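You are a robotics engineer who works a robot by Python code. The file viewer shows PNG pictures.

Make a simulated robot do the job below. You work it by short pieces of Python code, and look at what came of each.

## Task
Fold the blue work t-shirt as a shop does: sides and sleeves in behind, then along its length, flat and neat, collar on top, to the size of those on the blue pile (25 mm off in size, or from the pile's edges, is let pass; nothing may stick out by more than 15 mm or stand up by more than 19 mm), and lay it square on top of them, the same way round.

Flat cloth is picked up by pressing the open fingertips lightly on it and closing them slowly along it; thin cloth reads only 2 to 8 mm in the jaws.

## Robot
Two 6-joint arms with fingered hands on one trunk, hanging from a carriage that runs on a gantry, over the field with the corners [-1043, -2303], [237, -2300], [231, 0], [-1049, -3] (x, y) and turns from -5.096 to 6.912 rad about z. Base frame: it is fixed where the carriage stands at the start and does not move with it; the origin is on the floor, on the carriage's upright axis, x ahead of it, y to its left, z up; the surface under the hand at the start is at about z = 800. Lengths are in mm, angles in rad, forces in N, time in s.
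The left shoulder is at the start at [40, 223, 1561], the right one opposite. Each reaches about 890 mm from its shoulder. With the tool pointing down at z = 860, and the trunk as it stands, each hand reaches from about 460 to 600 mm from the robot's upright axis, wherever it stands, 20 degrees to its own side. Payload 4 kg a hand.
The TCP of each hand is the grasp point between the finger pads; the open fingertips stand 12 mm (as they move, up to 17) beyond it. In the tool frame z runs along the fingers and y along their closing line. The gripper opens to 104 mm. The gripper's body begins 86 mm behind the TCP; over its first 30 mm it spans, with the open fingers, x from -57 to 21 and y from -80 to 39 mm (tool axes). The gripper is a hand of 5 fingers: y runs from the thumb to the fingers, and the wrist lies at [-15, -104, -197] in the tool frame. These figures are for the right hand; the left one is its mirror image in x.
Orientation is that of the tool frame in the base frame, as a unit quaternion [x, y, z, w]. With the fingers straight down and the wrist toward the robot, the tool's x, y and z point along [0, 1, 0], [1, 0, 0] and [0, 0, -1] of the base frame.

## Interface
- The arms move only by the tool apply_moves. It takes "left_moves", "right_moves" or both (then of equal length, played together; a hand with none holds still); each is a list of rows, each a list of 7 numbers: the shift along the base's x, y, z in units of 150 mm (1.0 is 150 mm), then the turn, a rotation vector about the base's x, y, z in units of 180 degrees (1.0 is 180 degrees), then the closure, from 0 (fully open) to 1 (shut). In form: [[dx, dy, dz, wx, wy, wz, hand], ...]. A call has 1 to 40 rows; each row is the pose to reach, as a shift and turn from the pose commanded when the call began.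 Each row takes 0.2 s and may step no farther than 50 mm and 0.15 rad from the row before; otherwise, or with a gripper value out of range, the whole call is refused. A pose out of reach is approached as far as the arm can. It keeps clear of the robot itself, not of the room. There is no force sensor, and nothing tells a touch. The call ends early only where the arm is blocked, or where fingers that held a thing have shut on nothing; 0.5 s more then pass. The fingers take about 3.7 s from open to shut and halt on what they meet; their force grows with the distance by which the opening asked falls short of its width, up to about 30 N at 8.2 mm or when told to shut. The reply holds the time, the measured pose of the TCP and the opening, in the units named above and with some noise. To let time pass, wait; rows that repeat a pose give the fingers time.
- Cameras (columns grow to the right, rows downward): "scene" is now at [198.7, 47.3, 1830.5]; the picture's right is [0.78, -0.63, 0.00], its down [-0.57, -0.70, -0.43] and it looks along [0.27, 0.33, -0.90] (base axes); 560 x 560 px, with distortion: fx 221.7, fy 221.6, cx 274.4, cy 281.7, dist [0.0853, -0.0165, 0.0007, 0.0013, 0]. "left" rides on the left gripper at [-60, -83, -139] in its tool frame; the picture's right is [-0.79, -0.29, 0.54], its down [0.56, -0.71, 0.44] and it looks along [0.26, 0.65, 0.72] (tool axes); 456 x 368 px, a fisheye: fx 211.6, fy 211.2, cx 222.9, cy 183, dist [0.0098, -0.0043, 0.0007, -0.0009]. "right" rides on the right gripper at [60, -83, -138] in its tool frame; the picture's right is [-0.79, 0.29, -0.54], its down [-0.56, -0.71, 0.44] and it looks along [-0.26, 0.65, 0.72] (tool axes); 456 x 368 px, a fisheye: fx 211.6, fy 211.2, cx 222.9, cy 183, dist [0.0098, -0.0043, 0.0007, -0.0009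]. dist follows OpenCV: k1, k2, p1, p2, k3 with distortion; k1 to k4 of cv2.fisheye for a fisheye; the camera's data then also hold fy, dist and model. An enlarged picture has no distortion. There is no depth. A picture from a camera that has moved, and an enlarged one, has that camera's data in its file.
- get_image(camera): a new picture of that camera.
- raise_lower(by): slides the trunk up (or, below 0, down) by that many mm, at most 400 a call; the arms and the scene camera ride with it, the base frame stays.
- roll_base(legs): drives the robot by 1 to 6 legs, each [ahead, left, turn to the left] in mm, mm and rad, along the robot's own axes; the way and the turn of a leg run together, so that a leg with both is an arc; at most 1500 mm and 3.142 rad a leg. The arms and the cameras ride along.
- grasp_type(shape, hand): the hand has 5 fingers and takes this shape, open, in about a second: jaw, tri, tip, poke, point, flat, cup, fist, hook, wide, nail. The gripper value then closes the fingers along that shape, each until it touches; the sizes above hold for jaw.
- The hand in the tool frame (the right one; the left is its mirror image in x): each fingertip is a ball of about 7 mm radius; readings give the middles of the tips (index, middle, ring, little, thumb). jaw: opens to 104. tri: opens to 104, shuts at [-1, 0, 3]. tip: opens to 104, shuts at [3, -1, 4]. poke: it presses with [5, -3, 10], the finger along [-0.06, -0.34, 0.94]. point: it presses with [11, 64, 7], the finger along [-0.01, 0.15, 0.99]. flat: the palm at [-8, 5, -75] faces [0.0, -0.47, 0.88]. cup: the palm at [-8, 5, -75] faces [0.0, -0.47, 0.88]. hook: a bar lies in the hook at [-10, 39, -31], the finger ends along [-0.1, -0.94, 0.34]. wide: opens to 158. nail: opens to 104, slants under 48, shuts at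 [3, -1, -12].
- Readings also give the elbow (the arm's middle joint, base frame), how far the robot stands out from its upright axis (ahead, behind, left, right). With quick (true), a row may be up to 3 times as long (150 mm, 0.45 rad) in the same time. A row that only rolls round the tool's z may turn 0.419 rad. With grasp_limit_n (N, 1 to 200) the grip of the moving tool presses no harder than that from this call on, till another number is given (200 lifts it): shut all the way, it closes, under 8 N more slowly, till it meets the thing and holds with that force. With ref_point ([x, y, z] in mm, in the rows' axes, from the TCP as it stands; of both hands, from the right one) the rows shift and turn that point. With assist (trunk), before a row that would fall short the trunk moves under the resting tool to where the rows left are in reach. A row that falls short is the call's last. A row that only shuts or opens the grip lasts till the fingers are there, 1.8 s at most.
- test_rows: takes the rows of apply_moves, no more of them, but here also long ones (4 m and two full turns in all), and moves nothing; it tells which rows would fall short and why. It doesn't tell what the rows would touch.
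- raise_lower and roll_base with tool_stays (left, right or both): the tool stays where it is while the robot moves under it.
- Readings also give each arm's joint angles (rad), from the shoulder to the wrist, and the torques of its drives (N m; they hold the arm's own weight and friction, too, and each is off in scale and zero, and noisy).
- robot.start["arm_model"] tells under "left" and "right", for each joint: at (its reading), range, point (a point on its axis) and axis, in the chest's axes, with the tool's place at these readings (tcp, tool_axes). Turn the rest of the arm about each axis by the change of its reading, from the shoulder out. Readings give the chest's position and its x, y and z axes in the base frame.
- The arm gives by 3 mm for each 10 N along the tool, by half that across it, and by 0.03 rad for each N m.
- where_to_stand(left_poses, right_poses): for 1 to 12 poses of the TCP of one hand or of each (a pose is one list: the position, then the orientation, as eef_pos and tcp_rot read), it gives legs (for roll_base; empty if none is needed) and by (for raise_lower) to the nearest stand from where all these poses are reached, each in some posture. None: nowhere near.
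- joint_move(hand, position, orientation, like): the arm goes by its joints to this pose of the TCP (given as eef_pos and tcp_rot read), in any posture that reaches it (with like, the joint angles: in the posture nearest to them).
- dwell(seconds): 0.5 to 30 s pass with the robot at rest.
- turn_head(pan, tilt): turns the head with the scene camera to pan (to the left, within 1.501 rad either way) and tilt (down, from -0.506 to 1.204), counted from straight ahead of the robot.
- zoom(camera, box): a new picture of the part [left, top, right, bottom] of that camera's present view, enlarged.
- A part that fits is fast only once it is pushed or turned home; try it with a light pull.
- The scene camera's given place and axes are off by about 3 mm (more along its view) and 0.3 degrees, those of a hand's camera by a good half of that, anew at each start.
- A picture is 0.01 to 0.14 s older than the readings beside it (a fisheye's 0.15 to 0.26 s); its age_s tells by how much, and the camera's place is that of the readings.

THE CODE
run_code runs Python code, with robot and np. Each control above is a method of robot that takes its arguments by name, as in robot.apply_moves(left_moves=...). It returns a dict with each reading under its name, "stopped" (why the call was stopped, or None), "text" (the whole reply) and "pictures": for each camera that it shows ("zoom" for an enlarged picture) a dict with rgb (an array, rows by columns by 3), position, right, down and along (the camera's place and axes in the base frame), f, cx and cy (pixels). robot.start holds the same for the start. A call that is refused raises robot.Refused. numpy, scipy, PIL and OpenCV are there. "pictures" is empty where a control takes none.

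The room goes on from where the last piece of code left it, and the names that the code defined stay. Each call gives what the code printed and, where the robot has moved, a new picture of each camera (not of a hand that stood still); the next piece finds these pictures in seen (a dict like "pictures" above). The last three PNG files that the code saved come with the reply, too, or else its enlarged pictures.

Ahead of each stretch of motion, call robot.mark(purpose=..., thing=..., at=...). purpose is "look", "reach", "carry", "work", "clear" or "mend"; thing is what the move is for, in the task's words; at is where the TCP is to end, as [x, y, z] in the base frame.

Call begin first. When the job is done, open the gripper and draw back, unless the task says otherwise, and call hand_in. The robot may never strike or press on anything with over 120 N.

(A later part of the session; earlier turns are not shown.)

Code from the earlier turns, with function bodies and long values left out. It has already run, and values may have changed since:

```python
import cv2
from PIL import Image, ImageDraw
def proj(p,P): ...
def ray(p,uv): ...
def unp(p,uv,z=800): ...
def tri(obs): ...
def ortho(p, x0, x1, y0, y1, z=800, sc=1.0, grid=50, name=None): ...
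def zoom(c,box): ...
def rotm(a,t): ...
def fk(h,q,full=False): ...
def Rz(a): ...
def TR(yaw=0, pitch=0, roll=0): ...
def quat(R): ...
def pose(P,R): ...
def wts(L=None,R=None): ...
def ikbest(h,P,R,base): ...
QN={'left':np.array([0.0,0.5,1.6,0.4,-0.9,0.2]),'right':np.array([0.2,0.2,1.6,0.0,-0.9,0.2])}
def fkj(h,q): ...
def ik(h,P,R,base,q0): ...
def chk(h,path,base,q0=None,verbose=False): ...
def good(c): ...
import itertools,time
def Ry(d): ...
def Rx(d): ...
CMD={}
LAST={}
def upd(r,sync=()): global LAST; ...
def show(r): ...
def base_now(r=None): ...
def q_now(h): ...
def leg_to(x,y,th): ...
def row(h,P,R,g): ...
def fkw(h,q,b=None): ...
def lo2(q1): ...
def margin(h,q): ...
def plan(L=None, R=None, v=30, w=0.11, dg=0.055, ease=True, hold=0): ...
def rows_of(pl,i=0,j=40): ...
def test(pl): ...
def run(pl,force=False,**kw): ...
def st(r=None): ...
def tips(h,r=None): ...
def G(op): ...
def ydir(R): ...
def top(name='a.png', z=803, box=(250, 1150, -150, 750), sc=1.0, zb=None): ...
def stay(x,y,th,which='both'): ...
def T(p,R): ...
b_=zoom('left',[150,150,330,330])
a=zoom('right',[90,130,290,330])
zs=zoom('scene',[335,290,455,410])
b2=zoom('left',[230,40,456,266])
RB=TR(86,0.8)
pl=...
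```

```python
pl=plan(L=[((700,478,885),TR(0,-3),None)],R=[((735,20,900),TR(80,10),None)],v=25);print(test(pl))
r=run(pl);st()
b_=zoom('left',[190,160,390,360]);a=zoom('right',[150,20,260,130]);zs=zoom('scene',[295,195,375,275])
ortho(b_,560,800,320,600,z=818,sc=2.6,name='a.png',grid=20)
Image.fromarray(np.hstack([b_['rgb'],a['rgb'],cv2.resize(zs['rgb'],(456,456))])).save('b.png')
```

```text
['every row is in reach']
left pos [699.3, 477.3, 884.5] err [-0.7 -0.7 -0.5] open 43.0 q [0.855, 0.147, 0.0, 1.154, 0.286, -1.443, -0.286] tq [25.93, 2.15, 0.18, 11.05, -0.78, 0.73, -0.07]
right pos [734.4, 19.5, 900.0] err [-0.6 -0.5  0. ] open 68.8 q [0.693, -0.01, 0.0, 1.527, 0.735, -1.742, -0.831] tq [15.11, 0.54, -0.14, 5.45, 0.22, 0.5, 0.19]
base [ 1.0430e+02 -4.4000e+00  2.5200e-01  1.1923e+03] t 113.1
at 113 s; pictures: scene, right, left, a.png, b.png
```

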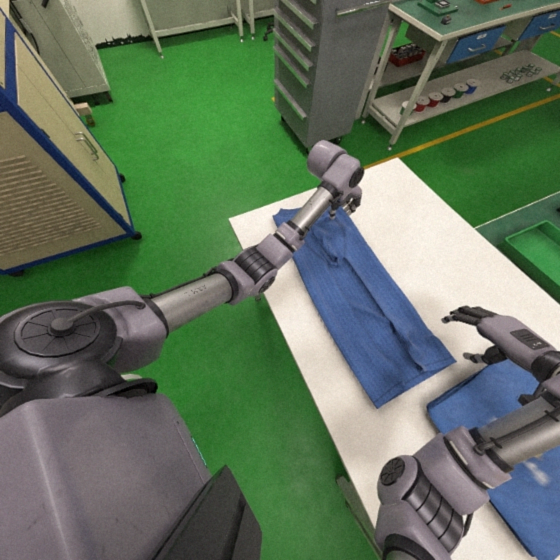

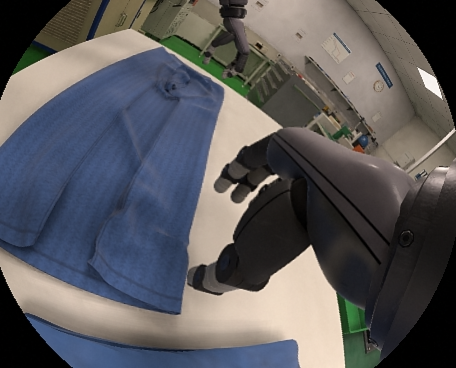

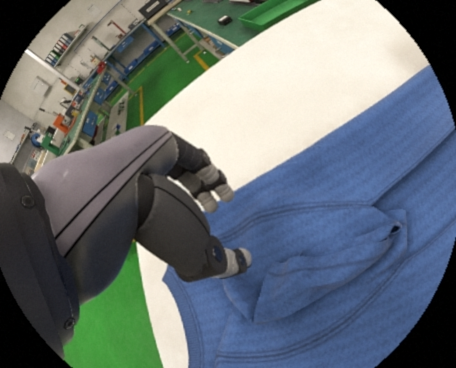

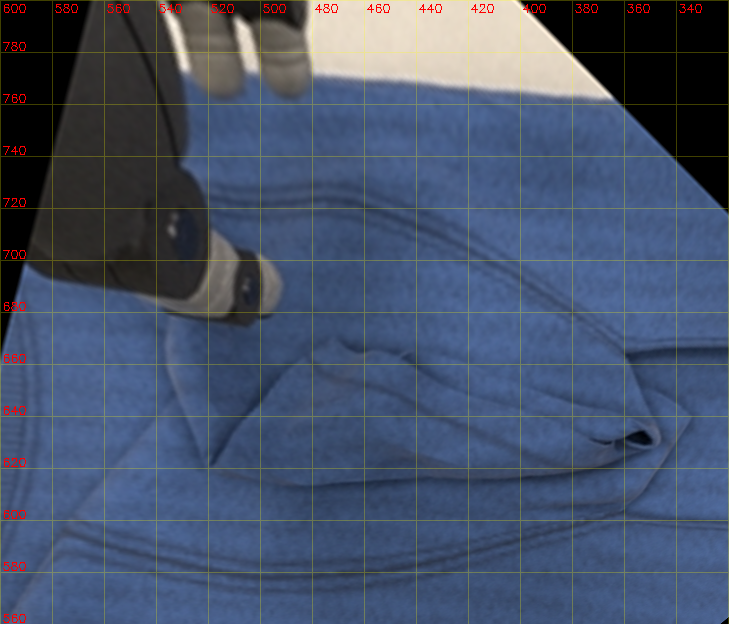

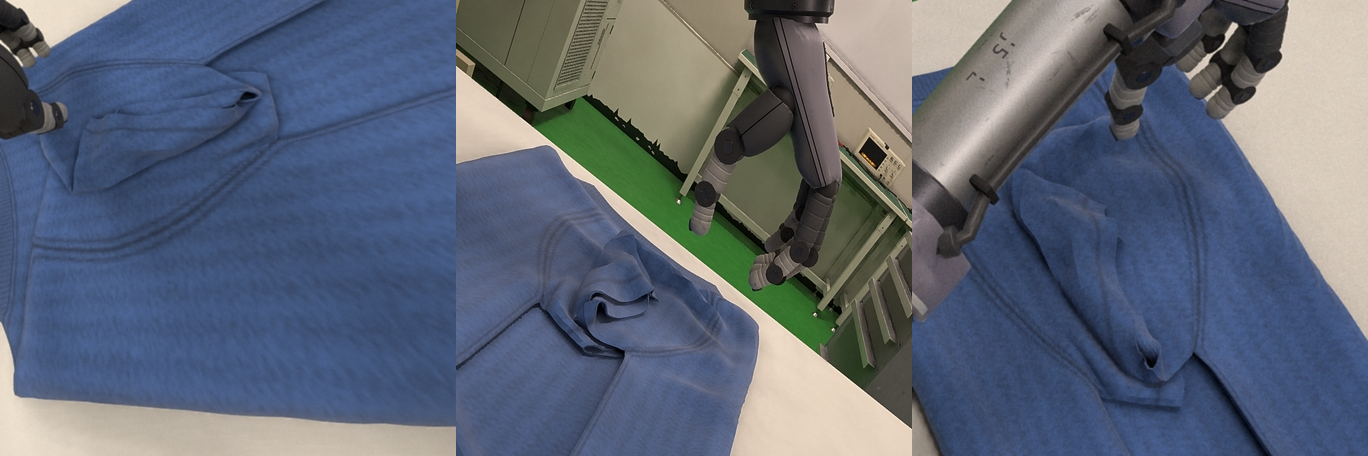

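```python
robot.mark(purpose='work',thing='blue work t-shirt, smooth far sleeve',at=[650,462,820])
pl=plan(L=[((694,461,850),TR(0,-3),G(22)),((694,461,830),TR(0,-3),G(15)),((694,461,819.5),TR(0,-3),None)],v=14,hold=1);print(test(pl))
r=run(pl);st();print(tips('left').round(1).tolist())
r=run(plan(L=[((650,461,820),TR(0,-1),0.0)],dg=0.05,ease=False,hold=1));st();print(tips('left').round(1).tolist())
b_=zoom('left',[190,160,390,360]);a=zoom('right',[130,20,240,130]);zs=zoom('scene',[285,195,365,275])
Image.fromarray(np.hstack([b_['rgb'],a['rgb'],cv2.resize(zs['rgb'],(456,456))])).save('b.png')
```

```text
['every row is in reach']
left pos [693.7, 460.0, 819.1] err [-0.3 -1.  -0.4] open 13.3 q [0.754, 0.113, 0.0, 1.131, 0.264, -1.318, -0.295] tq [23.91, 1.33, 0.03, 11.74, -0.87, 0.59, 0.0]
right pos [734.4, 19.5, 899.8] err [-0.6 -0.5 -0.2] open 68.8 q [0.693, -0.01, 0.0, 1.527, 0.733, -1.742, -0.831] tq [15.04, -0.34, -0.22, 5.82, 0.07, 0.71, 0.21]
base [ 1.0430e+02 -4.4000e+00  2.5200e-01  1.1923e+03] t 115.4
[[703.0, 454.3, 815.6], [705.8, 469.7, 816.2], [703.3, 486.6, 817.6], [704.6, 505.1, 830.0], [689.2, 459.0, 819.2]]
left pos [649.4, 460.6, 819.8] err [-0.6 -0.4 -0.2] open 99.4 q [0.592, 0.166, 0.0, 1.405, 0.321, -1.393, -0.257] tq [22.37, 2.46, 0.0, 10.7, -0.77, 0.75, 0.0]
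right pos [734.5, 19.5, 899.9] err [-0.5 -0.5 -0.1] open 68.8 q [0.693, -0.01, 0.0, 1.527, 0.733, -1.742, -0.831] tq [14.7, -0.03, -0.54, 5.64, 0.17, 0.61, 0.09]
base [ 1.0430e+02 -4.4000e+00  2.5200e-01  1.1923e+03] t 119.7
[[708.0, 449.8, 816.2], [709.6, 470.8, 815.6], [707.5, 491.7, 818.9], [701.0, 515.2, 834.1], [590.5, 460.7, 819.2]]
at 120 s; pictures: scene, left, b.png
```

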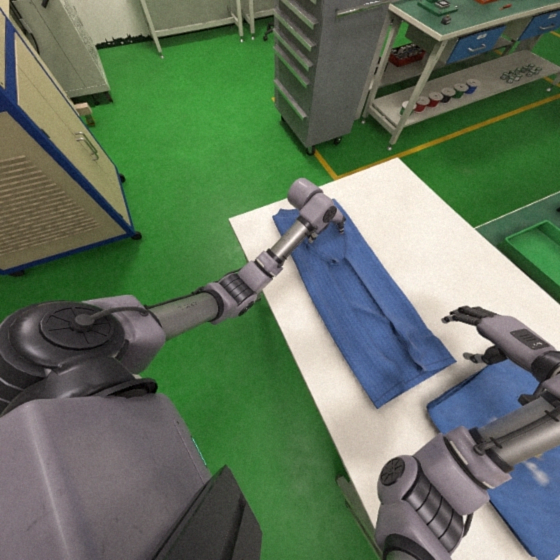

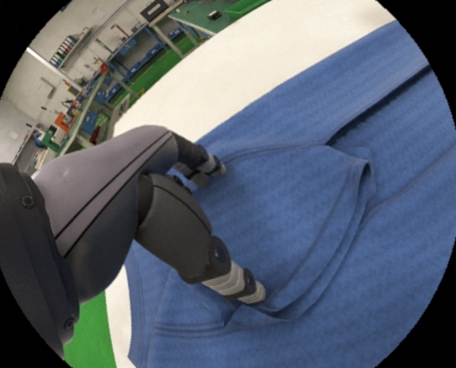

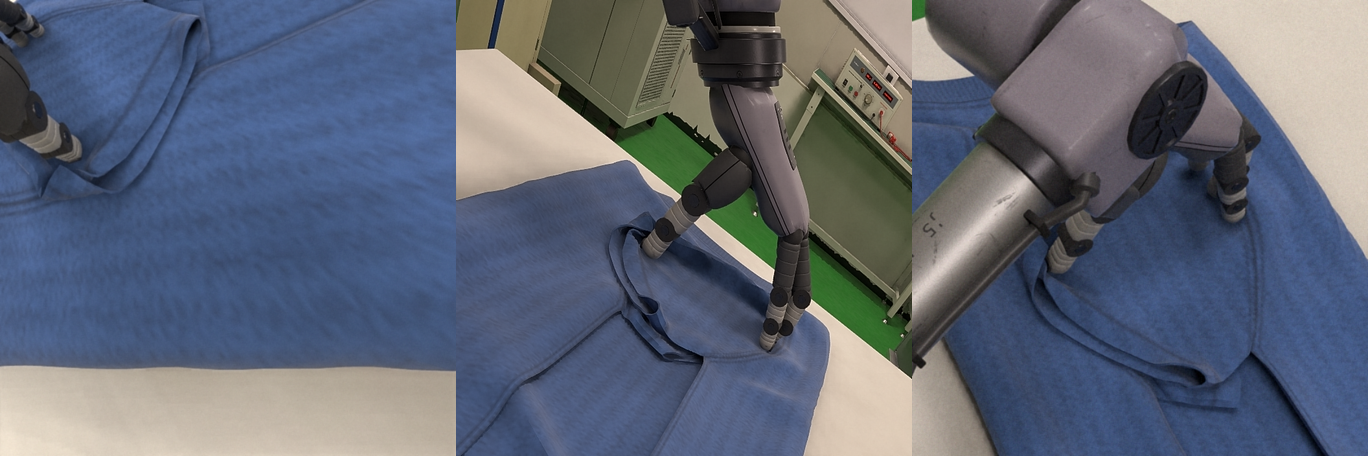

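```python
thL=np.array(LAST['left_fingertips'][4])
def TL(p,R,g=None): return (np.array(p,float)-R@thL,R,g)
pl=plan(L=[TL((582,462,819),TR(0,3)),TL((552,466,818),TR(0,4)),TL((548,470,880),TR(0,4))],v=14);print(test(pl))
r=run(pl);st()
b_=zoom('left',[190,140,410,360]);a=zoom('right',[130,20,240,130]);zs=zoom('scene',[285,195,365,275])
Image.fromarray(np.hstack([b_['rgb'],a['rgb'],cv2.resize(zs['rgb'],(456,456))])).save('b.png')
ZT=top(box=(400,900,-100,720),sc=1.3)
```

```text
['every row is in reach']
left pos [606.0, 469.1, 885.3] err [-0.6 -0.6 -0.4] open 101.9 q [0.494, 0.291, 0.0, 1.738, 0.45, -1.522, -0.148] tq [20.08, 4.4, -0.1, 10.51, -0.72, 0.76, 0.02]
right pos [734.5, 19.5, 899.9] err [-0.5 -0.5 -0.1] open 68.8 q [0.693, -0.01, 0.0, 1.527, 0.733, -1.742, -0.831] tq [14.85, -0.68, -0.48, 5.63, 0.2, 0.71, 0.14]
base [ 1.0430e+02 -4.4000e+00  2.5200e-01  1.1923e+03] t 122.2
at 122 s; pictures: scene, left, b.png, a.png
```

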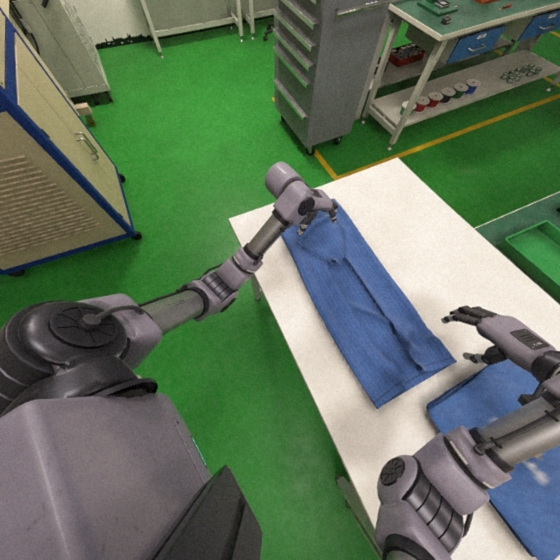

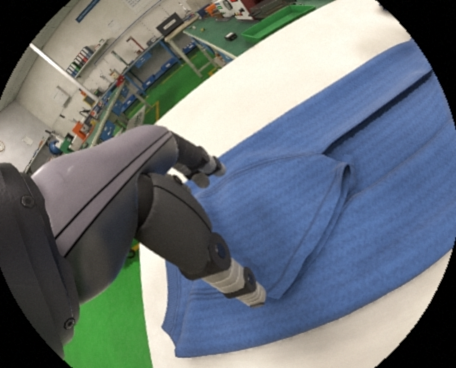

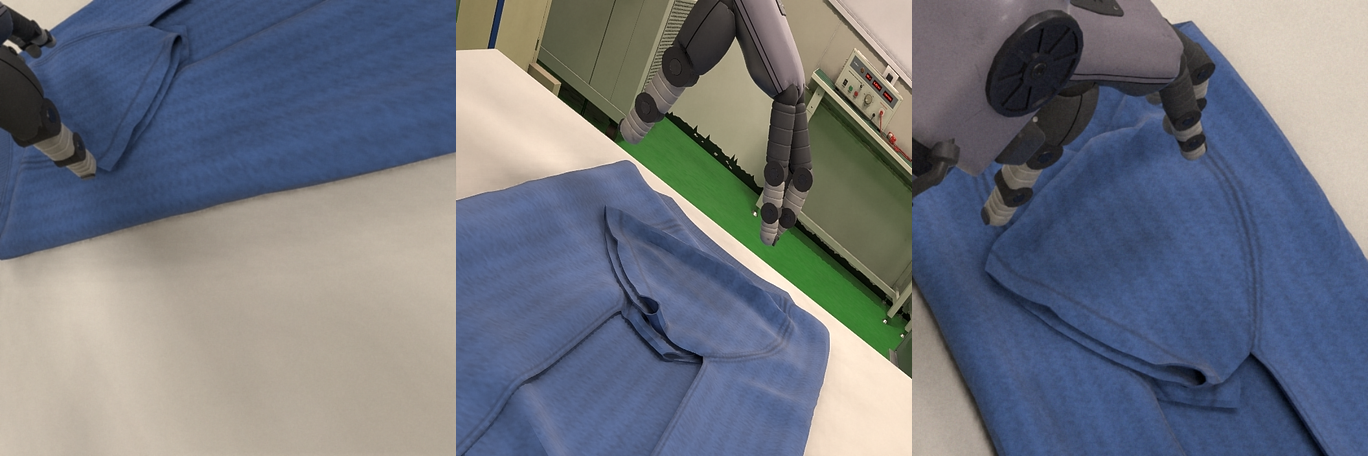

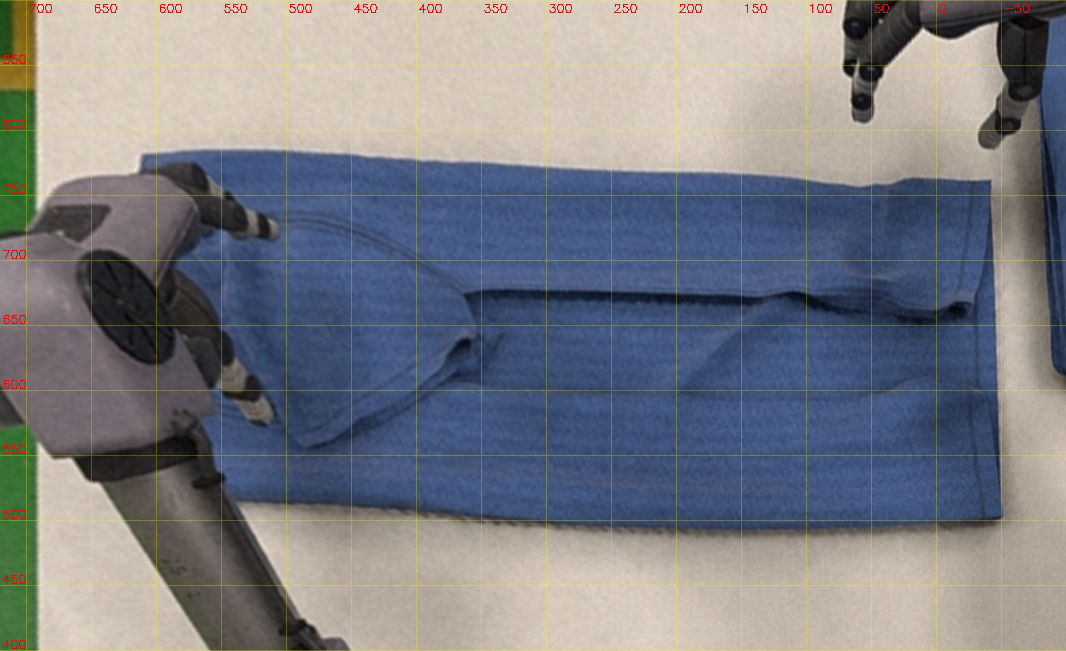

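```python
def TRl(h,yaw,pitch=0,lean=0): # lean>0: wrist moves outward (to the hand's own side), about the closing line
    return TR(yaw,pitch,lean if h=='right' else -lean)
def score(h,path,bb,q0=None):
    q=QN[h] if q0 is None else q0;mg=9
    for P,R in path:
        q,e,pts=ik(h,P,R,bb,q);m=margin(h,q)
        if e>1: m=-e/100
        if pts[2][0]>300: m=min(m,(pts[2][2]-875)/300)
        m=min(m,abs(q[4])-0.2)
        mg=min(mg,m)
    return mg
t=time.time();res=[]
def gl(yw,ln): return [(np.array([515,-42,815])+d*np.array([np.cos(np.radians(yw)),np.sin(np.radians(yw)),0]),TRl('left',yw,1,ln)) for d in (35,58)]
def gr(yw,ln): return [(np.array([748,-34,815])+d*np.array([np.cos(np.radians(yw)),np.sin(np.radians(yw)),0]),TRl('right',yw,1,ln)) for d in (35,58)]
for by,th,cz in itertools.product((-350,-420,-490,-560),(0.55,0.65,0.75,0.85,0.95),(1200,1280)):
    bb=(229,by,th,cz)
    l=max((score('left',gl(y,10),bb),y) for y in (20,40,60))
    r_=max((score('right',gr(y,10),bb),y) for y in (100,120,140))
    res.append((min(l[0],r_[0]),bb,l,r_))
res.sort(key=lambda x:-x[0])
for x in res[:8]: print(np.round(x[0],2),x[1],np.round(x[2],2),np.round(x[3],2))
print(time.time()-t)
```

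```text
-0.12 (229, -420, 0.65, 1200) [-0.11 40.  ] [ -0.12 100.  ]
-0.13 (229, -420, 0.75, 1200) [-0.13 20.  ] [  0.18 100.  ]
-0.14 (229, -350, 0.55, 1280) [-0.06 20.  ] [ -0.14 100.  ]
-0.15 (229, -490, 0.95, 1200) [-0.15 20.  ] [8.e-02 1.e+02]
-0.17 (229, -420, 0.75, 1280) [-0.17 40.  ] [ -0.16 100.  ]
-0.17 (229, -490, 0.85, 1200) [-0.09 40.  ] [ -0.17 100.  ]
-0.19 (229, -350, 0.55, 1200) [-0.19 20.  ] [5.e-02 1.e+02]
-0.2 (229, -420, 0.85, 1280) [-0.2 20. ] [  0.18 100.  ]
2.6690163612365723
at 122 s; pictures: none, as the robot has not moved
```

```python
def sh(path,dx): return [(p+np.array([dx,0,0]),R) for p,R in path]
for dx in (-60,-110):
    res=[]
    for by,th,cz in itertools.product((-420,-490,-560,-620),(0.75,0.85,0.95,1.05,1.15),(1200,1280)):
        bb=(229,by,th,cz)
        l=max((score('left',sh(gl(y,0),dx),bb),y) for y in (30,45,60,75))
        r_=max((score('right',sh(gr(y,0),dx),bb),y) for y in (100,120,140))
        res.append((min(l[0],r_[0]),bb,l,r_))
    res.sort(key=lambda x:-x[0]);print('shift',dx)
    for x in res[:4]: print(np.round(x[0],2),x[1],np.round(x[2],2).tolist(),np.round(x[3],2).tolist())
for dx in (0,-110):
    res=[]
    for th,cz in itertools.product((0.85,0.95,1.05,1.15,1.25,1.35),(1150,1200,1250)):
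        bb=(229,-3,th,cz)
        l=max((score('left',[(np.array([555+dx,570,835]),TR(y)),(np.array([550+dx,655,830]),TR(y,10))],bb),y) for y in (30,45,60,75))
        r_=max((score('right',[(np.array([755+dx,555,835]),TR(y)),(np.array([760+dx,640,830]),TR(y,10))],bb),y) for y in (60,80,100,120))
        res.append((min(l[0],r_[0]),bb,l,r_))
    res.sort(key=lambda x:-x[0]);print('end, shift',dx)
    for x in res[:4]: print(np.round(x[0],2),x[1],np.round(x[2],2).tolist(),np.round(x[3],2).tolist())
```

```text
shift -60
-0.07 (229, -490, 0.85, 1200) [-0.07, 30.0] [0.1, 120.0]
-0.1 (229, -560, 1.05, 1280) [-0.1, 45.0] [-0.1, 100.0]
-0.12 (229, -620, 1.15, 1200) [-0.03, 30.0] [-0.12, 100.0]
-0.12 (229, -560, 1.05, 1200) [-0.12, 30.0] [0.23, 100.0]
shift -110
-0.04 (229, -420, 0.75, 1280) [-0.04, 30.0] [-0.04, 140.0]
-0.07 (229, -560, 0.95, 1200) [-0.07, 30.0] [0.06, 100.0]
-0.07 (229, -560, 1.15, 1280) [-0.07, 30.0] [0.27, 120.0]
-0.07 (229, -560, 1.05, 1200) [-0.07, 45.0] [0.19, 140.0]
end, shift 0
-0.17 (229, -3, 1.05, 1150) [-0.17, 30.0] [-0.07, 60.0]
-0.18 (229, -3, 1.05, 1200) [-0.12, 30.0] [-0.18, 60.0]
-0.25 (229, -3, 0.95, 1150) [-0.04, 30.0] [-0.25, 60.0]
-0.31 (229, -3, 1.15, 1250) [-0.31, 30.0] [-0.14, 60.0]
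end, shift -110
-0.01 (229, -3, 0.95, 1150) [0.05, 30.0] [-0.01, 80.0]
-0.02 (229, -3, 1.05, 1150) [-0.02, 45.0] [0.15, 100.0]
-0.05 (229, -3, 1.15, 1200) [-0.05, 30.0] [0.22, 100.0]
-0.06 (229, -3, 1.05, 1250) [-0.06, 30.0] [-0.03, 80.0]
at 122 s; pictures: none, as the robot has not moved
```

```python
def u(y): return np.array([np.cos(np.radians(y)),np.sin(np.radians(y)),0])
def gl(yw,ln):
    t0=np.array([507,-30 if yw<25 else -42,815]) if yw>-15 else np.array([505,10,815])
    return [(t0+d*u(yw),TRl('left',yw,1,ln)) for d in (35,58)]
def gr(yw,ln): return [(np.array([754,-33,815])+d*u(yw),TRl('right',yw,1,ln)) for d in (35,58)]
t=time.time()
for dx in (0,-100):
    res=[]
    for by,th,cz in itertools.product((-280,-350,-420,-490,-560),np.arange(0.45,1.2,0.1),(1200,1280)):
        bb=(229,by,round(float(th),2),cz)
        l=[(round(float(score('left',sh(gl(y,5),dx),bb)),2),y) for y in (-30,0,15,30,45)]
        r_=[(round(float(score('right',sh(gr(y,5),dx),bb)),2),y) for y in (105,120,135,150,170)]
        res.append((min(max(l)[0],max(r_)[0]),bb,l,r_))
    res.sort(key=lambda x:-x[0]);print('shift',dx)
    for x in res[:6]: print(x)
print(time.time()-t)
```

```text
shift 0
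(0.02, (229, -490, 0.95, 1200), [(0.02, -30), (-0.08, 0), (-0.15, 15), (-0.33, 30), (-0.46, 45)], [(0.2, 105), (-0.13, 120), (-0.2, 135), (-0.32, 150), (-0.45, 170)])
(-0.02, (229, -350, 0.55, 1200), [(-0.02, -30), (-0.08, 0), (-0.17, 15), (-0.38, 30), (-0.51, 45)], [(0.03, 105), (0.05, 120), (-0.1, 135), (-0.19, 150), (-0.69, 170)])
(-0.02, (229, -420, 0.75, 1200), [(-0.02, -30), (-0.21, 0), (-0.12, 15), (-0.31, 30), (-0.44, 45)], [(0.17, 105), (0.03, 120), (-0.14, 135), (-0.26, 150), (-0.35, 170)])
(-0.02, (229, -490, 1.05, 1280), [(0.02, -30), (-0.18, 0), (-0.26, 15), (-0.42, 30), (-0.55, 45)], [(-0.02, 105), (-0.18, 120), (-0.24, 135), (-0.36, 150), (-0.45, 170)])
(-0.04, (229, -490, 1.05, 1200), [(-0.04, -30), (-0.33, 0), (-0.4, 15), (-0.57, 30), (-0.7, 45)], [(0.39, 105), (0.37, 120), (-0.04, 135), (-0.18, 150), (-0.32, 170)])
(-0.05, (229, -350, 0.55, 1280), [(0.01, -30), (-0.18, 0), (-0.04, 15), (-0.24, 30), (-0.37, 45)], [(-0.05, 105), (-0.21, 120), (-0.25, 135), (-1.25, 150), (-0.46, 170)])
shift -100
(0.15, (229, -560, 1.15, 1280), [(0.15, -30), (-0.04, 0), (-0.07, 15), (-0.17, 30), (-0.07, 45)], [(0.27, 105), (-0.05, 120), (-0.17, 135), (-0.26, 150), (-0.41, 170)])
(0.14, (229, -560, 1.05, 1200), [(0.14, -30), (0.01, 0), (-0.02, 15), (-0.11, 30), (-0.18, 45)], [(0.21, 105), (0.07, 120), (-0.12, 135), (-0.25, 150), (-0.38, 170)])
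(0.11, (229, -560, 1.15, 1200), [(0.11, -30), (-0.07, 0), (-0.11, 15), (-0.09, 30), (-0.21, 45)], [(0.29, 105), (0.32, 120), (0.31, 135), (-0.79, 150), (-0.24, 170)])
(0.08, (229, -490, 0.95, 1280), [(0.08, -30), (-0.07, 0), (-0.1, 15), (-0.16, 30), (-0.2, 45)], [(0.11, 105), (0.17, 120), (-0.03, 135), (-0.18, 150), (-0.31, 170)])
(0.07, (229, -490, 0.85, 1280), [(0.17, -30), (0.04, 0), (0.01, 15), (-0.05, 30), (-0.11, 45)], [(0.07, 105), (-0.11, 120), (-0.2, 135), (-0.31, 150), (-0.58, 170)])
(0.04, (229, -490, 0.85, 1200), [(0.04, -30), (0.01, 0), (-0.02, 15), (-0.1, 30), (-0.18, 45)], [(0.03, 105), (0.06, 120), (0.08, 135), (-0.13, 150), (-0.24, 170)])
12.835981845855713
at 122 s; pictures: none, as the robot has not moved
```

```python
def gl(yw,ln): return [(np.array([510,-41,815])+d*u(yw),TRl('left',yw,2,ln)) for d in (35,58)]
def gr(yw,ln): return [(np.array([751,-34,815])+d*u(yw),TRl('right',yw,2,ln)) for d in (35,58)]
YL=50;YR=108
def holdL(ln,yw=YL): return [(np.array([510,-41,835])+58*u(YL),TRl('left',yw,0,ln))]
def holdR(ln,yw=YR): return [(np.array([751,-34,835])+58*u(YR),TRl('right',yw,0,ln))]
for cz in (1200,1260):
  for by in (-300,-380,-460,-520):
    print(cz,by)
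    for th in np.arange(0.25,1.15,0.1):
        bb=(229,by,th,cz)
        print('  %.2f Lgrip %.2f Rhold %.2f | Rgrip %.2f Lhold %.2f %.2f'%(th,score('left',gl(YL,4),bb),score('right',holdR(28),bb),score('right',gr(YR,4),bb),score('left',holdL(28),bb),score('left',holdL(28,30),bb)))
```

```text
1200 -300
  0.25 Lgrip -0.42 Rhold -1.14 | Rgrip -0.65 Lhold -0.15 0.06
  0.35 Lgrip -0.58 Rhold -0.42 | Rgrip -0.28 Lhold -0.08 0.04
  0.45 Lgrip -0.74 Rhold -0.25 | Rgrip -0.05 Lhold -0.22 -0.12
  0.55 Lgrip -0.91 Rhold -0.10 | Rgrip 0.01 Lhold -0.38 -0.06
  0.65 Lgrip -1.08 Rhold 0.26 | Rgrip 0.08 Lhold -0.54 -0.23
  0.75 Lgrip -1.26 Rhold 0.19 | Rgrip 0.16 Lhold -0.71 -0.41
  0.85 Lgrip -1.43 Rhold 0.16 | Rgrip 0.12 Lhold -0.89 -0.60
  0.95 Lgrip -1.61 Rhold 0.17 | Rgrip 0.09 Lhold -1.07 -0.80
  1.05 Lgrip -1.80 Rhold 0.23 | Rgrip 0.09 Lhold -1.27 -1.02
1200 -380
  0.25 Lgrip -0.08 Rhold -1.30 | Rgrip -1.17 Lhold 0.12 0.15
  0.35 Lgrip -0.21 Rhold -1.07 | Rgrip -0.75 Lhold 0.18 0.20
  0.45 Lgrip -0.19 Rhold -0.61 | Rgrip -0.32 Lhold 0.05 0.27
  0.55 Lgrip -0.38 Rhold -0.45 | Rgrip 0.02 Lhold -0.11 0.13
  0.65 Lgrip -0.57 Rhold -0.31 | Rgrip 0.10 Lhold -0.04 -0.03
  0.75 Lgrip -0.77 Rhold -0.17 | Rgrip 0.16 Lhold -0.23 -0.16
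  0.85 Lgrip -0.97 Rhold 0.17 | Rgrip 0.23 Lhold -0.42 -0.13
  0.95 Lgrip -1.18 Rhold 0.30 | Rgrip 0.19 Lhold -0.63 -0.34
  1.05 Lgrip -1.38 Rhold 0.27 | Rgrip 0.15 Lhold -0.84 -0.57
1200 -460
  0.25 Lgrip 0.27 Rhold -1.90 | Rgrip -1.77 Lhold 0.25 0.33
  0.35 Lgrip 0.19 Rhold -1.71 | Rgrip -1.31 Lhold 0.29 0.35
  0.45 Lgrip 0.03 Rhold -1.08 | Rgrip -0.88 Lhold 0.36 0.42
  0.55 Lgrip -0.11 Rhold -0.84 | Rgrip -1.53 Lhold 0.24 0.43
  0.65 Lgrip -0.18 Rhold -0.68 | Rgrip -0.25 Lhold 0.08 0.25
  0.75 Lgrip -0.26 Rhold -0.54 | Rgrip -0.15 Lhold -0.06 0.10
  0.85 Lgrip -0.49 Rhold -0.40 | Rgrip 0.23 Lhold -0.18 -0.01
  0.95 Lgrip -0.72 Rhold -0.27 | Rgrip 0.33 Lhold -0.17 -0.11
  1.05 Lgrip -0.95 Rhold -0.15 | Rgrip 0.29 Lhold -0.40 -0.11
1200 -520
  0.25 Lgrip 0.34 Rhold -2.37 | Rgrip -2.24 Lhold 0.40 -0.04
  0.35 Lgrip 0.42 Rhold -1.91 | Rgrip -1.77 Lhold 0.41 0.50
  0.45 Lgrip 0.27 Rhold -1.58 | Rgrip -1.33 Lhold 0.47 0.57
  0.55 Lgrip 0.11 Rhold -1.18 | Rgrip -0.92 Lhold 0.44 0.58
  0.65 Lgrip -0.02 Rhold -1.07 | Rgrip -0.62 Lhold 0.26 0.41
  0.75 Lgrip -0.15 Rhold -0.88 | Rgrip -0.86 Lhold 0.12 0.28
  0.85 Lgrip -0.10 Rhold -0.73 | Rgrip -0.29 Lhold 0.01 0.16
  0.95 Lgrip -0.35 Rhold -0.58 | Rgrip -0.14 Lhold -0.08 0.07
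  1.05 Lgrip -0.60 Rhold -0.44 | Rgrip 0.25 Lhold -0.06 -0.01
1260 -300
  0.25 Lgrip -0.32 Rhold -1.11 | Rgrip -1.63 Lhold -0.08 0.21
  0.35 Lgrip -0.48 Rhold -0.50 | Rgrip -1.53 Lhold -0.20 0.07
  0.45 Lgrip -0.65 Rhold -0.38 | Rgrip -0.00 Lhold -0.13 -0.06
  0.55 Lgrip -0.81 Rhold -0.24 | Rgrip 0.03 Lhold -0.28 -0.19
  0.65 Lgrip -0.98 Rhold -0.09 | Rgrip 0.09 Lhold -0.43 -0.13
  0.75 Lgrip -1.15 Rhold 0.35 | Rgrip 0.16 Lhold -0.60 -0.30
  0.85 Lgrip -1.32 Rhold 0.29 | Rgrip 0.25 Lhold -0.77 -0.49
  0.95 Lgrip -1.49 Rhold 0.28 | Rgrip 0.27 Lhold -0.95 -0.68
  1.05 Lgrip -1.66 Rhold 0.31 | Rgrip 0.26 Lhold -1.13 -0.89
1260 -380
  0.25 Lgrip -0.03 Rhold -1.63 | Rgrip -1.19 Lhold 0.28 0.30
  0.35 Lgrip -0.15 Rhold -1.09 | Rgrip -0.78 Lhold 0.22 0.34
  0.45 Lgrip -0.19 Rhold -0.97 | Rgrip -0.38 Lhold 0.07 0.30
  0.55 Lgrip -0.28 Rhold -0.57 | Rgrip -0.12 Lhold -0.06 0.14
  0.65 Lgrip -0.47 Rhold -0.43 | Rgrip 0.12 Lhold -0.18 0.01
  0.75 Lgrip -0.67 Rhold -0.29 | Rgrip 0.18 Lhold -0.13 -0.12
  0.85 Lgrip -0.87 Rhold -0.18 | Rgrip 0.23 Lhold -0.32 -0.03
  0.95 Lgrip -1.06 Rhold 0.18 | Rgrip 0.30 Lhold -0.52 -0.24
  1.05 Lgrip -1.26 Rhold 0.40 | Rgrip 0.32 Lhold -0.72 -0.45
1260 -460
  0.25 Lgrip 0.35 Rhold -1.97 | Rgrip -1.80 Lhold 0.39 0.44
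  0.35 Lgrip 0.19 Rhold -1.75 | Rgrip -1.36 Lhold 0.43 0.49
  0.45 Lgrip 0.06 Rhold -1.19 | Rgrip -0.96 Lhold 0.39 0.55
  0.55 Lgrip -0.07 Rhold -0.96 | Rgrip -1.08 Lhold 0.23 0.40
  0.65 Lgrip -0.18 Rhold -0.81 | Rgrip -1.14 Lhold 0.09 0.24
  0.75 Lgrip -0.16 Rhold -0.69 | Rgrip -0.25 Lhold -0.03 0.11
  0.85 Lgrip -0.38 Rhold -0.55 | Rgrip -0.14 Lhold -0.14 -0.00
  0.95 Lgrip -0.61 Rhold -0.41 | Rgrip 0.34 Lhold -0.07 -0.09
  1.05 Lgrip -0.84 Rhold -0.28 | Rgrip 0.40 Lhold -0.29 -0.16
1260 -520
  0.25 Lgrip 0.49 Rhold -2.43 | Rgrip -2.28 Lhold 0.51 0.41
  0.35 Lgrip 0.42 Rhold -2.13 | Rgrip -1.83 Lhold 0.55 0.63
  0.45 Lgrip 0.26 Rhold -1.67 | Rgrip -1.98 Lhold 0.57 0.70
  0.55 Lgrip 0.12 Rhold -1.31 | Rgrip -1.40 Lhold 0.40 0.53
  0.65 Lgrip 0.00 Rhold -1.13 | Rgrip -0.75 Lhold 0.25 0.37
  0.75 Lgrip -0.11 Rhold -1.01 | Rgrip -1.29 Lhold 0.12 0.26
  0.85 Lgrip -0.21 Rhold -0.86 | Rgrip -0.50 Lhold 0.02 0.16
  0.95 Lgrip -0.25 Rhold -0.71 | Rgrip -0.28 Lhold -0.07 0.08
  1.05 Lgrip -0.50 Rhold -0.57 | Rgrip -0.13 Lhold -0.14 0.00
at 122 s; pictures: none, as the robot has not moved
```

```python
def gl(yw,ln): return [(np.array([513,-43,815])+d*u(yw),TRl('left',yw,4,ln)) for d in (35,58)]
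def gr(yw,ln): return [(np.array([749,-35,815])+d*u(yw),TRl('right',yw,4,ln)) for d in (35,58)]
t=time.time()
for dx in (0,-110):
    res=[]
    for by,th,cz in itertools.product((-400,-470,-540,-600,-660),np.arange(0.55,1.35,0.1),(1200,1280)):
        bb=(229,by,round(float(th),2),cz)
        l=[(round(float(score('left',sh(gl(y,ln),dx),bb)),2),y,ln) for y,ln in ((55,14),(70,20),(85,20))]
        if max(l)[0]<-0.1: continue
        r_=[(round(float(score('right',sh(gr(y,ln),dx),bb)),2),y,ln) for y,ln in ((95,0),(95,12),(108,0),(108,12))]
        res.append((min(max(l)[0],max(r_)[0]),bb,l,r_))
    res.sort(key=lambda x:-x[0]);print('shift',dx)
    for x in res[:6]: print(x)
print(time.time()-t)
```

```text
shift 0
(-0.34, (229, -470, 0.65, 1280), [(-0.08, 55, 14), (-0.11, 70, 20), (-0.18, 85, 20)], [(-0.34, 95, 0), (-1.11, 95, 12), (-0.95, 108, 0), (-0.63, 108, 12)])
(-0.39, (229, -540, 0.75, 1200), [(-0.04, 55, 14), (-0.07, 70, 20), (-0.15, 85, 20)], [(-0.39, 95, 0), (-1.35, 95, 12), (-0.45, 108, 0), (-0.69, 108, 12)])
(-0.44, (229, -600, 0.95, 1200), [(-0.05, 55, 14), (-0.09, 70, 20), (-0.16, 85, 20)], [(-0.44, 95, 0), (-0.63, 95, 12), (-0.74, 108, 0), (-0.75, 108, 12)])
(-0.47, (229, -470, 0.55, 1200), [(-0.01, 55, 14), (-0.06, 70, 20), (-0.15, 85, 20)], [(-1.66, 95, 0), (-1.35, 95, 12), (-0.47, 108, 0), (-0.6, 108, 12)])
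(-0.5, (229, -660, 1.15, 1200), [(-0.0, 55, 14), (-0.05, 70, 20), (-0.16, 85, 20)], [(-0.5, 95, 0), (-0.65, 95, 12), (-0.7, 108, 0), (-0.79, 108, 12)])
(-0.56, (229, -600, 1.05, 1280), [(-0.09, 55, 14), (-0.13, 70, 20), (-0.12, 85, 20)], [(-1.37, 95, 0), (-0.65, 95, 12), (-0.56, 108, 0), (-0.79, 108, 12)])
shift -110
(0.0, (229, -540, 0.85, 1200), [(0.05, 55, 14), (0.02, 70, 20), (-0.09, 85, 20)], [(-0.08, 95, 0), (-0.37, 95, 12), (0.0, 108, 0), (-0.16, 108, 12)])
(-0.02, (229, -470, 0.75, 1280), [(-0.01, 55, 14), (-0.04, 70, 20), (-0.14, 85, 20)], [(-0.19, 95, 0), (-0.02, 95, 12), (-0.1, 108, 0), (-0.14, 108, 12)])
(-0.03, (229, -600, 1.05, 1200), [(-0.03, 55, 14), (-0.07, 70, 20), (-0.16, 85, 20)], [(0.14, 95, 0), (-1.01, 95, 12), (0.03, 108, 0), (-0.22, 108, 12)])
(-0.03, (229, -660, 1.25, 1200), [(-0.03, 55, 14), (-0.07, 70, 20), (-0.09, 85, 20)], [(-0.02, 95, 0), (-0.21, 95, 12), (-0.41, 108, 0), (-0.28, 108, 12)])
(-0.04, (229, -540, 0.95, 1280), [(-0.04, 55, 14), (-0.06, 70, 20), (-0.14, 85, 20)], [(0.04, 95, 0), (-0.14, 95, 12), (0.1, 108, 0), (-0.25, 108, 12)])
(-0.06, (229, -470, 0.75, 1200), [(-0.06, 55, 14), (-0.11, 70, 20), (-0.14, 85, 20)], [(-0.34, 95, 0), (-0.07, 95, 12), (-0.26, 108, 0), (-0.01, 108, 12)])
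6.849623203277588
at 122 s; pictures: none, as the robot has not moved
```

```python
t=time.time();dx=-112;res=[]
for by,th,cz in itertools.product((-500,-540,-580),np.arange(0.8,1.15,0.04),(1230,1270)):
    bb=(229,by,round(float(th),2),cz)
    l=[(round(float(score('left',sh(gl(y,ln),dx),bb)),2),y,ln) for y,ln in ((25,10),(35,10),(45,12))]
    if max(l)[0]<0: continue
    r_=[(round(float(score('right',sh(gr(y,ln),dx),bb)),2),y,ln) for y,ln in ((100,0),(110,0),(120,0))]
    res.append((min(max(l)[0],max(r_)[0]),bb,l,r_))
res.sort(key=lambda x:-x[0])
for x in res[:8]: print(x)
b=base_now()
thL=np.array(LAST['left_fingertips'][4])
Lq=[TL((543,525,850),TR(0,4)),TL((543,525,812),TR(0,4))];Rq=[((600,15,870),TR(82,6),None),((556,18,840),TR(82,1),None),((556,18,816),TR(82,1),None)]
print(chk('left',[x[:2] for x in Lq],b,q_now('left'),True),chk('right',[x[:2] for x in Rq],b,q_now('right'),True))
```

```text
(0.08, (229, -580, 1.0, 1230), [(0.08, 25, 10), (0.04, 35, 10), (0.01, 45, 12)], [(0.11, 100, 0), (-0.03, 110, 0), (-0.15, 120, 0)])
(0.05, (229, -540, 0.92, 1230), [(0.05, 25, 10), (0.02, 35, 10), (0.01, 45, 12)], [(0.01, 100, 0), (0.06, 110, 0), (0.09, 120, 0)])
(0.04, (229, -500, 0.84, 1270), [(0.07, 25, 10), (0.04, 35, 10), (0.01, 45, 12)], [(-0.07, 100, 0), (-0.02, 110, 0), (0.04, 120, 0)])
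(0.04, (229, -540, 0.88, 1230), [(0.11, 25, 10), (0.07, 35, 10), (0.06, 45, 12)], [(-0.01, 100, 0), (0.04, 110, 0), (-0.02, 120, 0)])
(0.04, (229, -540, 0.92, 1270), [(0.06, 25, 10), (0.04, 35, 10), (0.02, 45, 12)], [(0.04, 100, 0), (-0.05, 110, 0), (-0.07, 120, 0)])
(0.04, (229, -580, 1.04, 1230), [(0.04, 25, 10), (-0.0, 35, 10), (-0.03, 45, 12)], [(0.13, 100, 0), (0.17, 110, 0), (-0.44, 120, 0)])
(0.02, (229, -500, 0.88, 1270), [(0.02, 25, 10), (-0.01, 35, 10), (-0.03, 45, 12)], [(-0.05, 100, 0), (0.0, 110, 0), (0.05, 120, 0)])
(0.02, (229, -540, 0.96, 1270), [(0.02, 25, 10), (-0.01, 35, 10), (-0.02, 45, 12)], [(0.05, 100, 0), (0.1, 110, 0), (-0.02, 120, 0)])
left [603. 525. 856.] [ 0.49  0.41  1.59  0.58 -1.38 -0.22] 0.2 elb [224. 398. 929.] wr [ 485.  540. 1046.]
left [603. 525. 818.] [ 0.46  0.39  1.52  0.57 -1.29 -0.26] 0.0 elb [217. 390. 920.] wr [ 485.  540. 1008.]
right [600  15 870] [ 0.36 -0.19  2.01  0.54 -1.97 -0.82] 0.3 elb [ 326. -111.  887.] wr [ 597. -110. 1055.]
right [556  18 840] [ 0.25 -0.35  2.07  0.28 -2.01 -0.98] 1.8 elb [274. -68. 887.] wr [ 555.  -91. 1034.]
right [556  18 816] [ 0.21 -0.34  2.03  0.29 -1.95 -1.  ] 0.0 elb [266. -75. 882.] wr [ 556.  -91. 1011.]
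[0.2, 0.63, 919, 1.29, 1.52] [1.8, -0.16, 881, 1.95, 2.01]
at 122 s; pictures: none, as the robot has not moved
```

```python
thR=np.array(LAST['right_fingertips'][4])
def TRt(p,R,g=None): return (np.array(p,float)-R@thR,R,g)
RQ=TR(75,25)
Lq=[TL((545,505,865),TR(0,4)),TL((543,520,835),TR(0,5)),TL((543,520,812.3),TR(0,5))]
Rq=[TRt((580,-10,880),TR(77,20)),TRt((530,5,835),RQ),TRt((530,5,812.3),RQ)]
print(chk('right',[x[:2] for x in Rq],b,q_now('right'),True))
pl=plan(L=Lq,R=Rq,v=22);print(test(pl))
```

```text
right [589.  28. 897.] [ 0.25 -0.11  2.17  0.75 -1.77 -0.68] 0.0 elb [ 300. -146.  868.] wr [ 566. -136. 1046.]
right [540.  41. 855.] [ 0.02 -0.21  2.26  0.71 -1.64 -0.82] 0.1 elb [ 216. -131.  857.] wr [ 508. -134.  990.]
right [540.  41. 832.] [-0.01 -0.2   2.21  0.73 -1.58 -0.86] 0.0 elb [ 208. -139.  854.] wr [ 508. -134.  967.]
[0.1, -0.02, 854, 1.58, 2.17]
["right hand would fall short: row 10 (row 10: the arm would meet the robot's body; short by 5.0 mm and 0.0 rad; another posture of the arm reaches the last pose; with assist the robot looks for a place from which the rows are in reach)"]
at 122 s; pictures: scene
```

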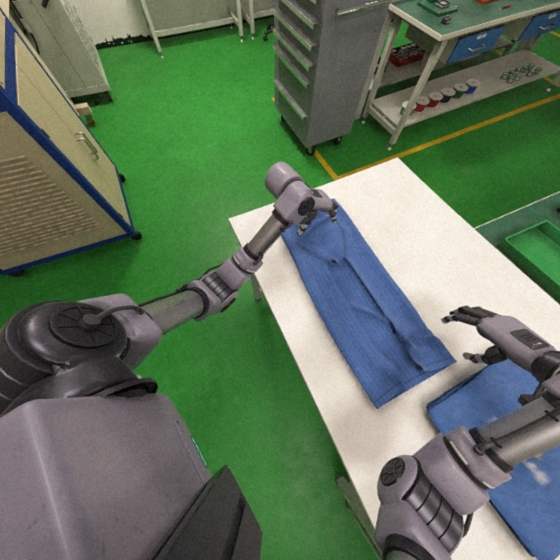

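```python
robot.mark(purpose='reach',thing='blue work t-shirt, near edge of the strip',at=[603,520,820])
def settle():
    # fresh readings once the trunk has come to rest
    r=robot.test_rows(left_moves=[[0,0,0,0,0,0,CMD['left']['g']]])
    return r
z0=base_now()[3];Pb={h:CMD[h]['P'].copy() for h in CMD}
r=robot.raise_lower(by=45);upd(r);print(base_now())
for h in CMD: CMD[h]['P']=Pb[h]+[0,0,45]
st()
Lq=[TL((545,505,880),TR(0,4)),TL((543,520,835),TR(0,5)),TL((543,520,816),TR(0,5))]
Rq=[TRt((590,-12,895),TR(77,20)),TRt((535,-6,840),RQ),TRt((535,-6,816),RQ)]
pl=plan(L=Lq,R=Rq,v=24);print(test(pl))
r=run(pl);st();print(tips('left').round(1).tolist(),tips('right').round(1).tolist())
```

```text
(104.0, -4.5, 0.25206076640396397, 1236.8)
left pos [605.2, 468.7, 928.9] err [-1.4 -1.  -1.8] open 101.9 q [0.49, 0.291, 0.0, 1.74, 0.45, -1.52, -0.148] tq [20.21, 4.47, 0.18, 10.11, -0.76, 0.77, 0.04]
right pos [733.8, 19.4, 944.4] err [-1.2 -0.6 -0.6] open 68.8 q [0.693, -0.01, 0.0, 1.527, 0.733, -1.744, -0.829] tq [15.43, -0.63, -0.32, 5.98, 0.23, 0.57, 0.23]
base [ 1.0400e+02 -4.5000e+00  2.5200e-01  1.2368e+03] t 123.4
['every row is in reach']
left pos [602.3, 518.8, 822.7] err [-0.9 -1.2 -0.4] open 101.9 q [0.408, 0.36, 0.0, 1.473, 0.553, -1.183, -0.297] tq [18.46, 5.2, -0.07, 10.89, -0.97, 0.9, -0.03]
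right pos [543.4, 29.5, 835.8] err [-1.4 -0.8 -0.1] open 68.8 q [-0.052, -0.113, 0.0, 2.124, 0.798, -1.459, -0.925] tq [5.31, -2.33, -0.06, 6.27, 0.34, 0.84, 0.21]
base [ 1.0420e+02 -4.4000e+00  2.5200e-01  1.2368e+03] t 126.2
[[660.3, 508.3, 824.7], [661.9, 529.3, 824.6], [660.7, 549.2, 828.0], [652.3, 573.2, 842.7], [542.1, 518.8, 815.7]] [[545.4, 70.0, 849.9], [562.9, 65.2, 849.7], [582.3, 59.1, 852.8], [602.6, 46.7, 865.5], [533.6, -6.8, 816.0]]
at 126 s; pictures: scene, right, left
```

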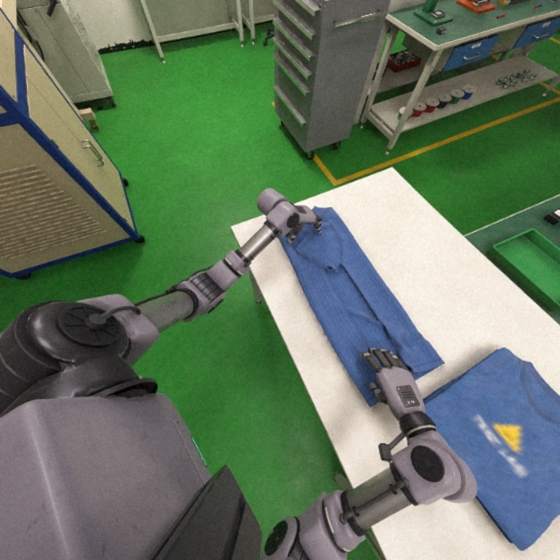

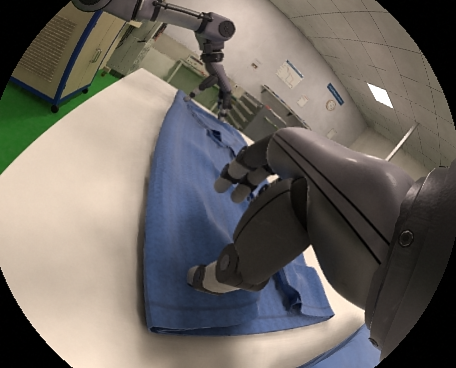

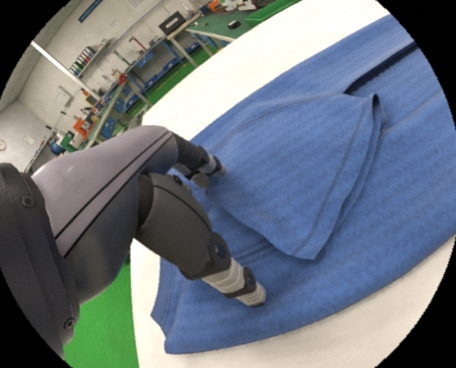

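```python
robot.mark(purpose='carry',thing='blue work t-shirt, slide the strip nearer',at=[491,519,818])
r=run(plan(L=[(CMD['left']['P']+[0,0,-5],None,None)],R=[(CMD['right']['P']+[0,0,-5],None,None)],v=3));st();print(tips('left')[4].round(1),tips('right')[4].round(1))
```

```text
left pos [602.7, 518.8, 818.1] err [-0.5 -1.2  0. ] open 101.9 q [0.407, 0.356, 0.0, 1.461, 0.55, -1.173, -0.302] tq [18.46, 4.84, -0.09, 10.26, -0.92, 0.63, -0.02]
right pos [544.3, 28.7, 832.3] err [-0.5 -1.6  1.4] open 68.1 q [-0.054, -0.112, 0.0, 2.115, 0.796, -1.454, -0.93] tq [5.05, -2.66, -0.13, 5.77, -0.07, 0.43, 0.11]
base [ 1.045e+02 -4.500e+00  2.520e-01  1.237e+03] t 126.9
[542.7 518.6 812. ] [532.7  -7.1 811.4]
at 127 s; pictures: scene, right, left
```

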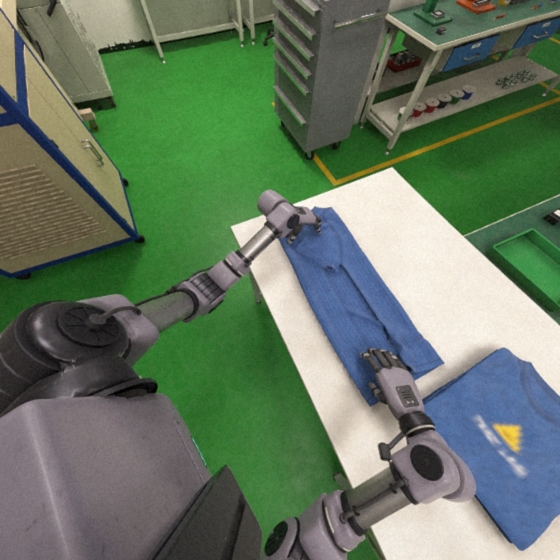

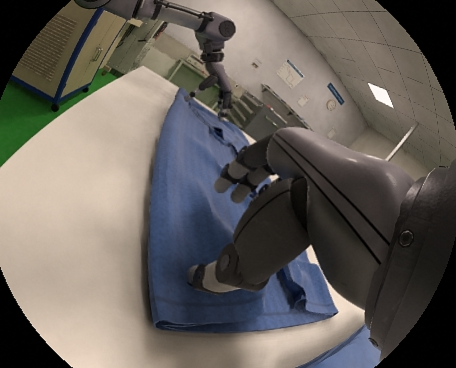

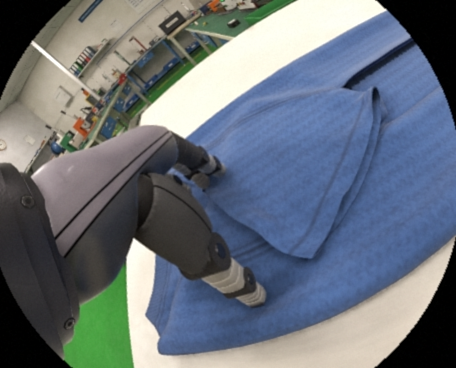

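```python
r=run(plan(L=[(CMD['left']['P']+[0,0,-1.2],None,None)],v=3))
def ride(x,y,th):
    b0=base_now();r=robot.roll_base(legs=[leg_to(x,y,th)]);upd(r);b1=base_now()
    if r['stopped']:print('STOP',r['stopped'])
    Rd=Rz(b1[2]-b0[2])
    for h in CMD:
        CMD[h]['P']=Rd@(CMD[h]['P']-[b0[0],b0[1],0])+[b1[0],b1[1],0];CMD[h]['R']=Rd@CMD[h]['R']
    return r
b=base_now()
r=ride(b[0]-112,b[1],b[2]);st()
ZT=top(box=(330,830,-100,720),sc=1.3)
```

```text
left pos [492.0, 518.9, 816.7] err [-0.2 -0.6 -0.2] open 100.1 q [0.408, 0.356, 0.0, 1.456, 0.552, -1.168, -0.305] tq [18.12, 5.9, -0.08, 11.35, -0.68, 0.86, -0.02]
right pos [432.8, 28.7, 832.9] err [-0.1 -1.2  2. ] open 70.6 q [-0.052, -0.113, 0.0, 2.115, 0.794, -1.456, -0.93] tq [3.33, -2.02, -0.23, 5.28, -0.26, 0.1, 0.11]
base [-7.5000e+00 -4.0000e+00  2.5000e-01  1.2368e+03] t 129.1
at 129 s; pictures: scene, right, left, a.png
```

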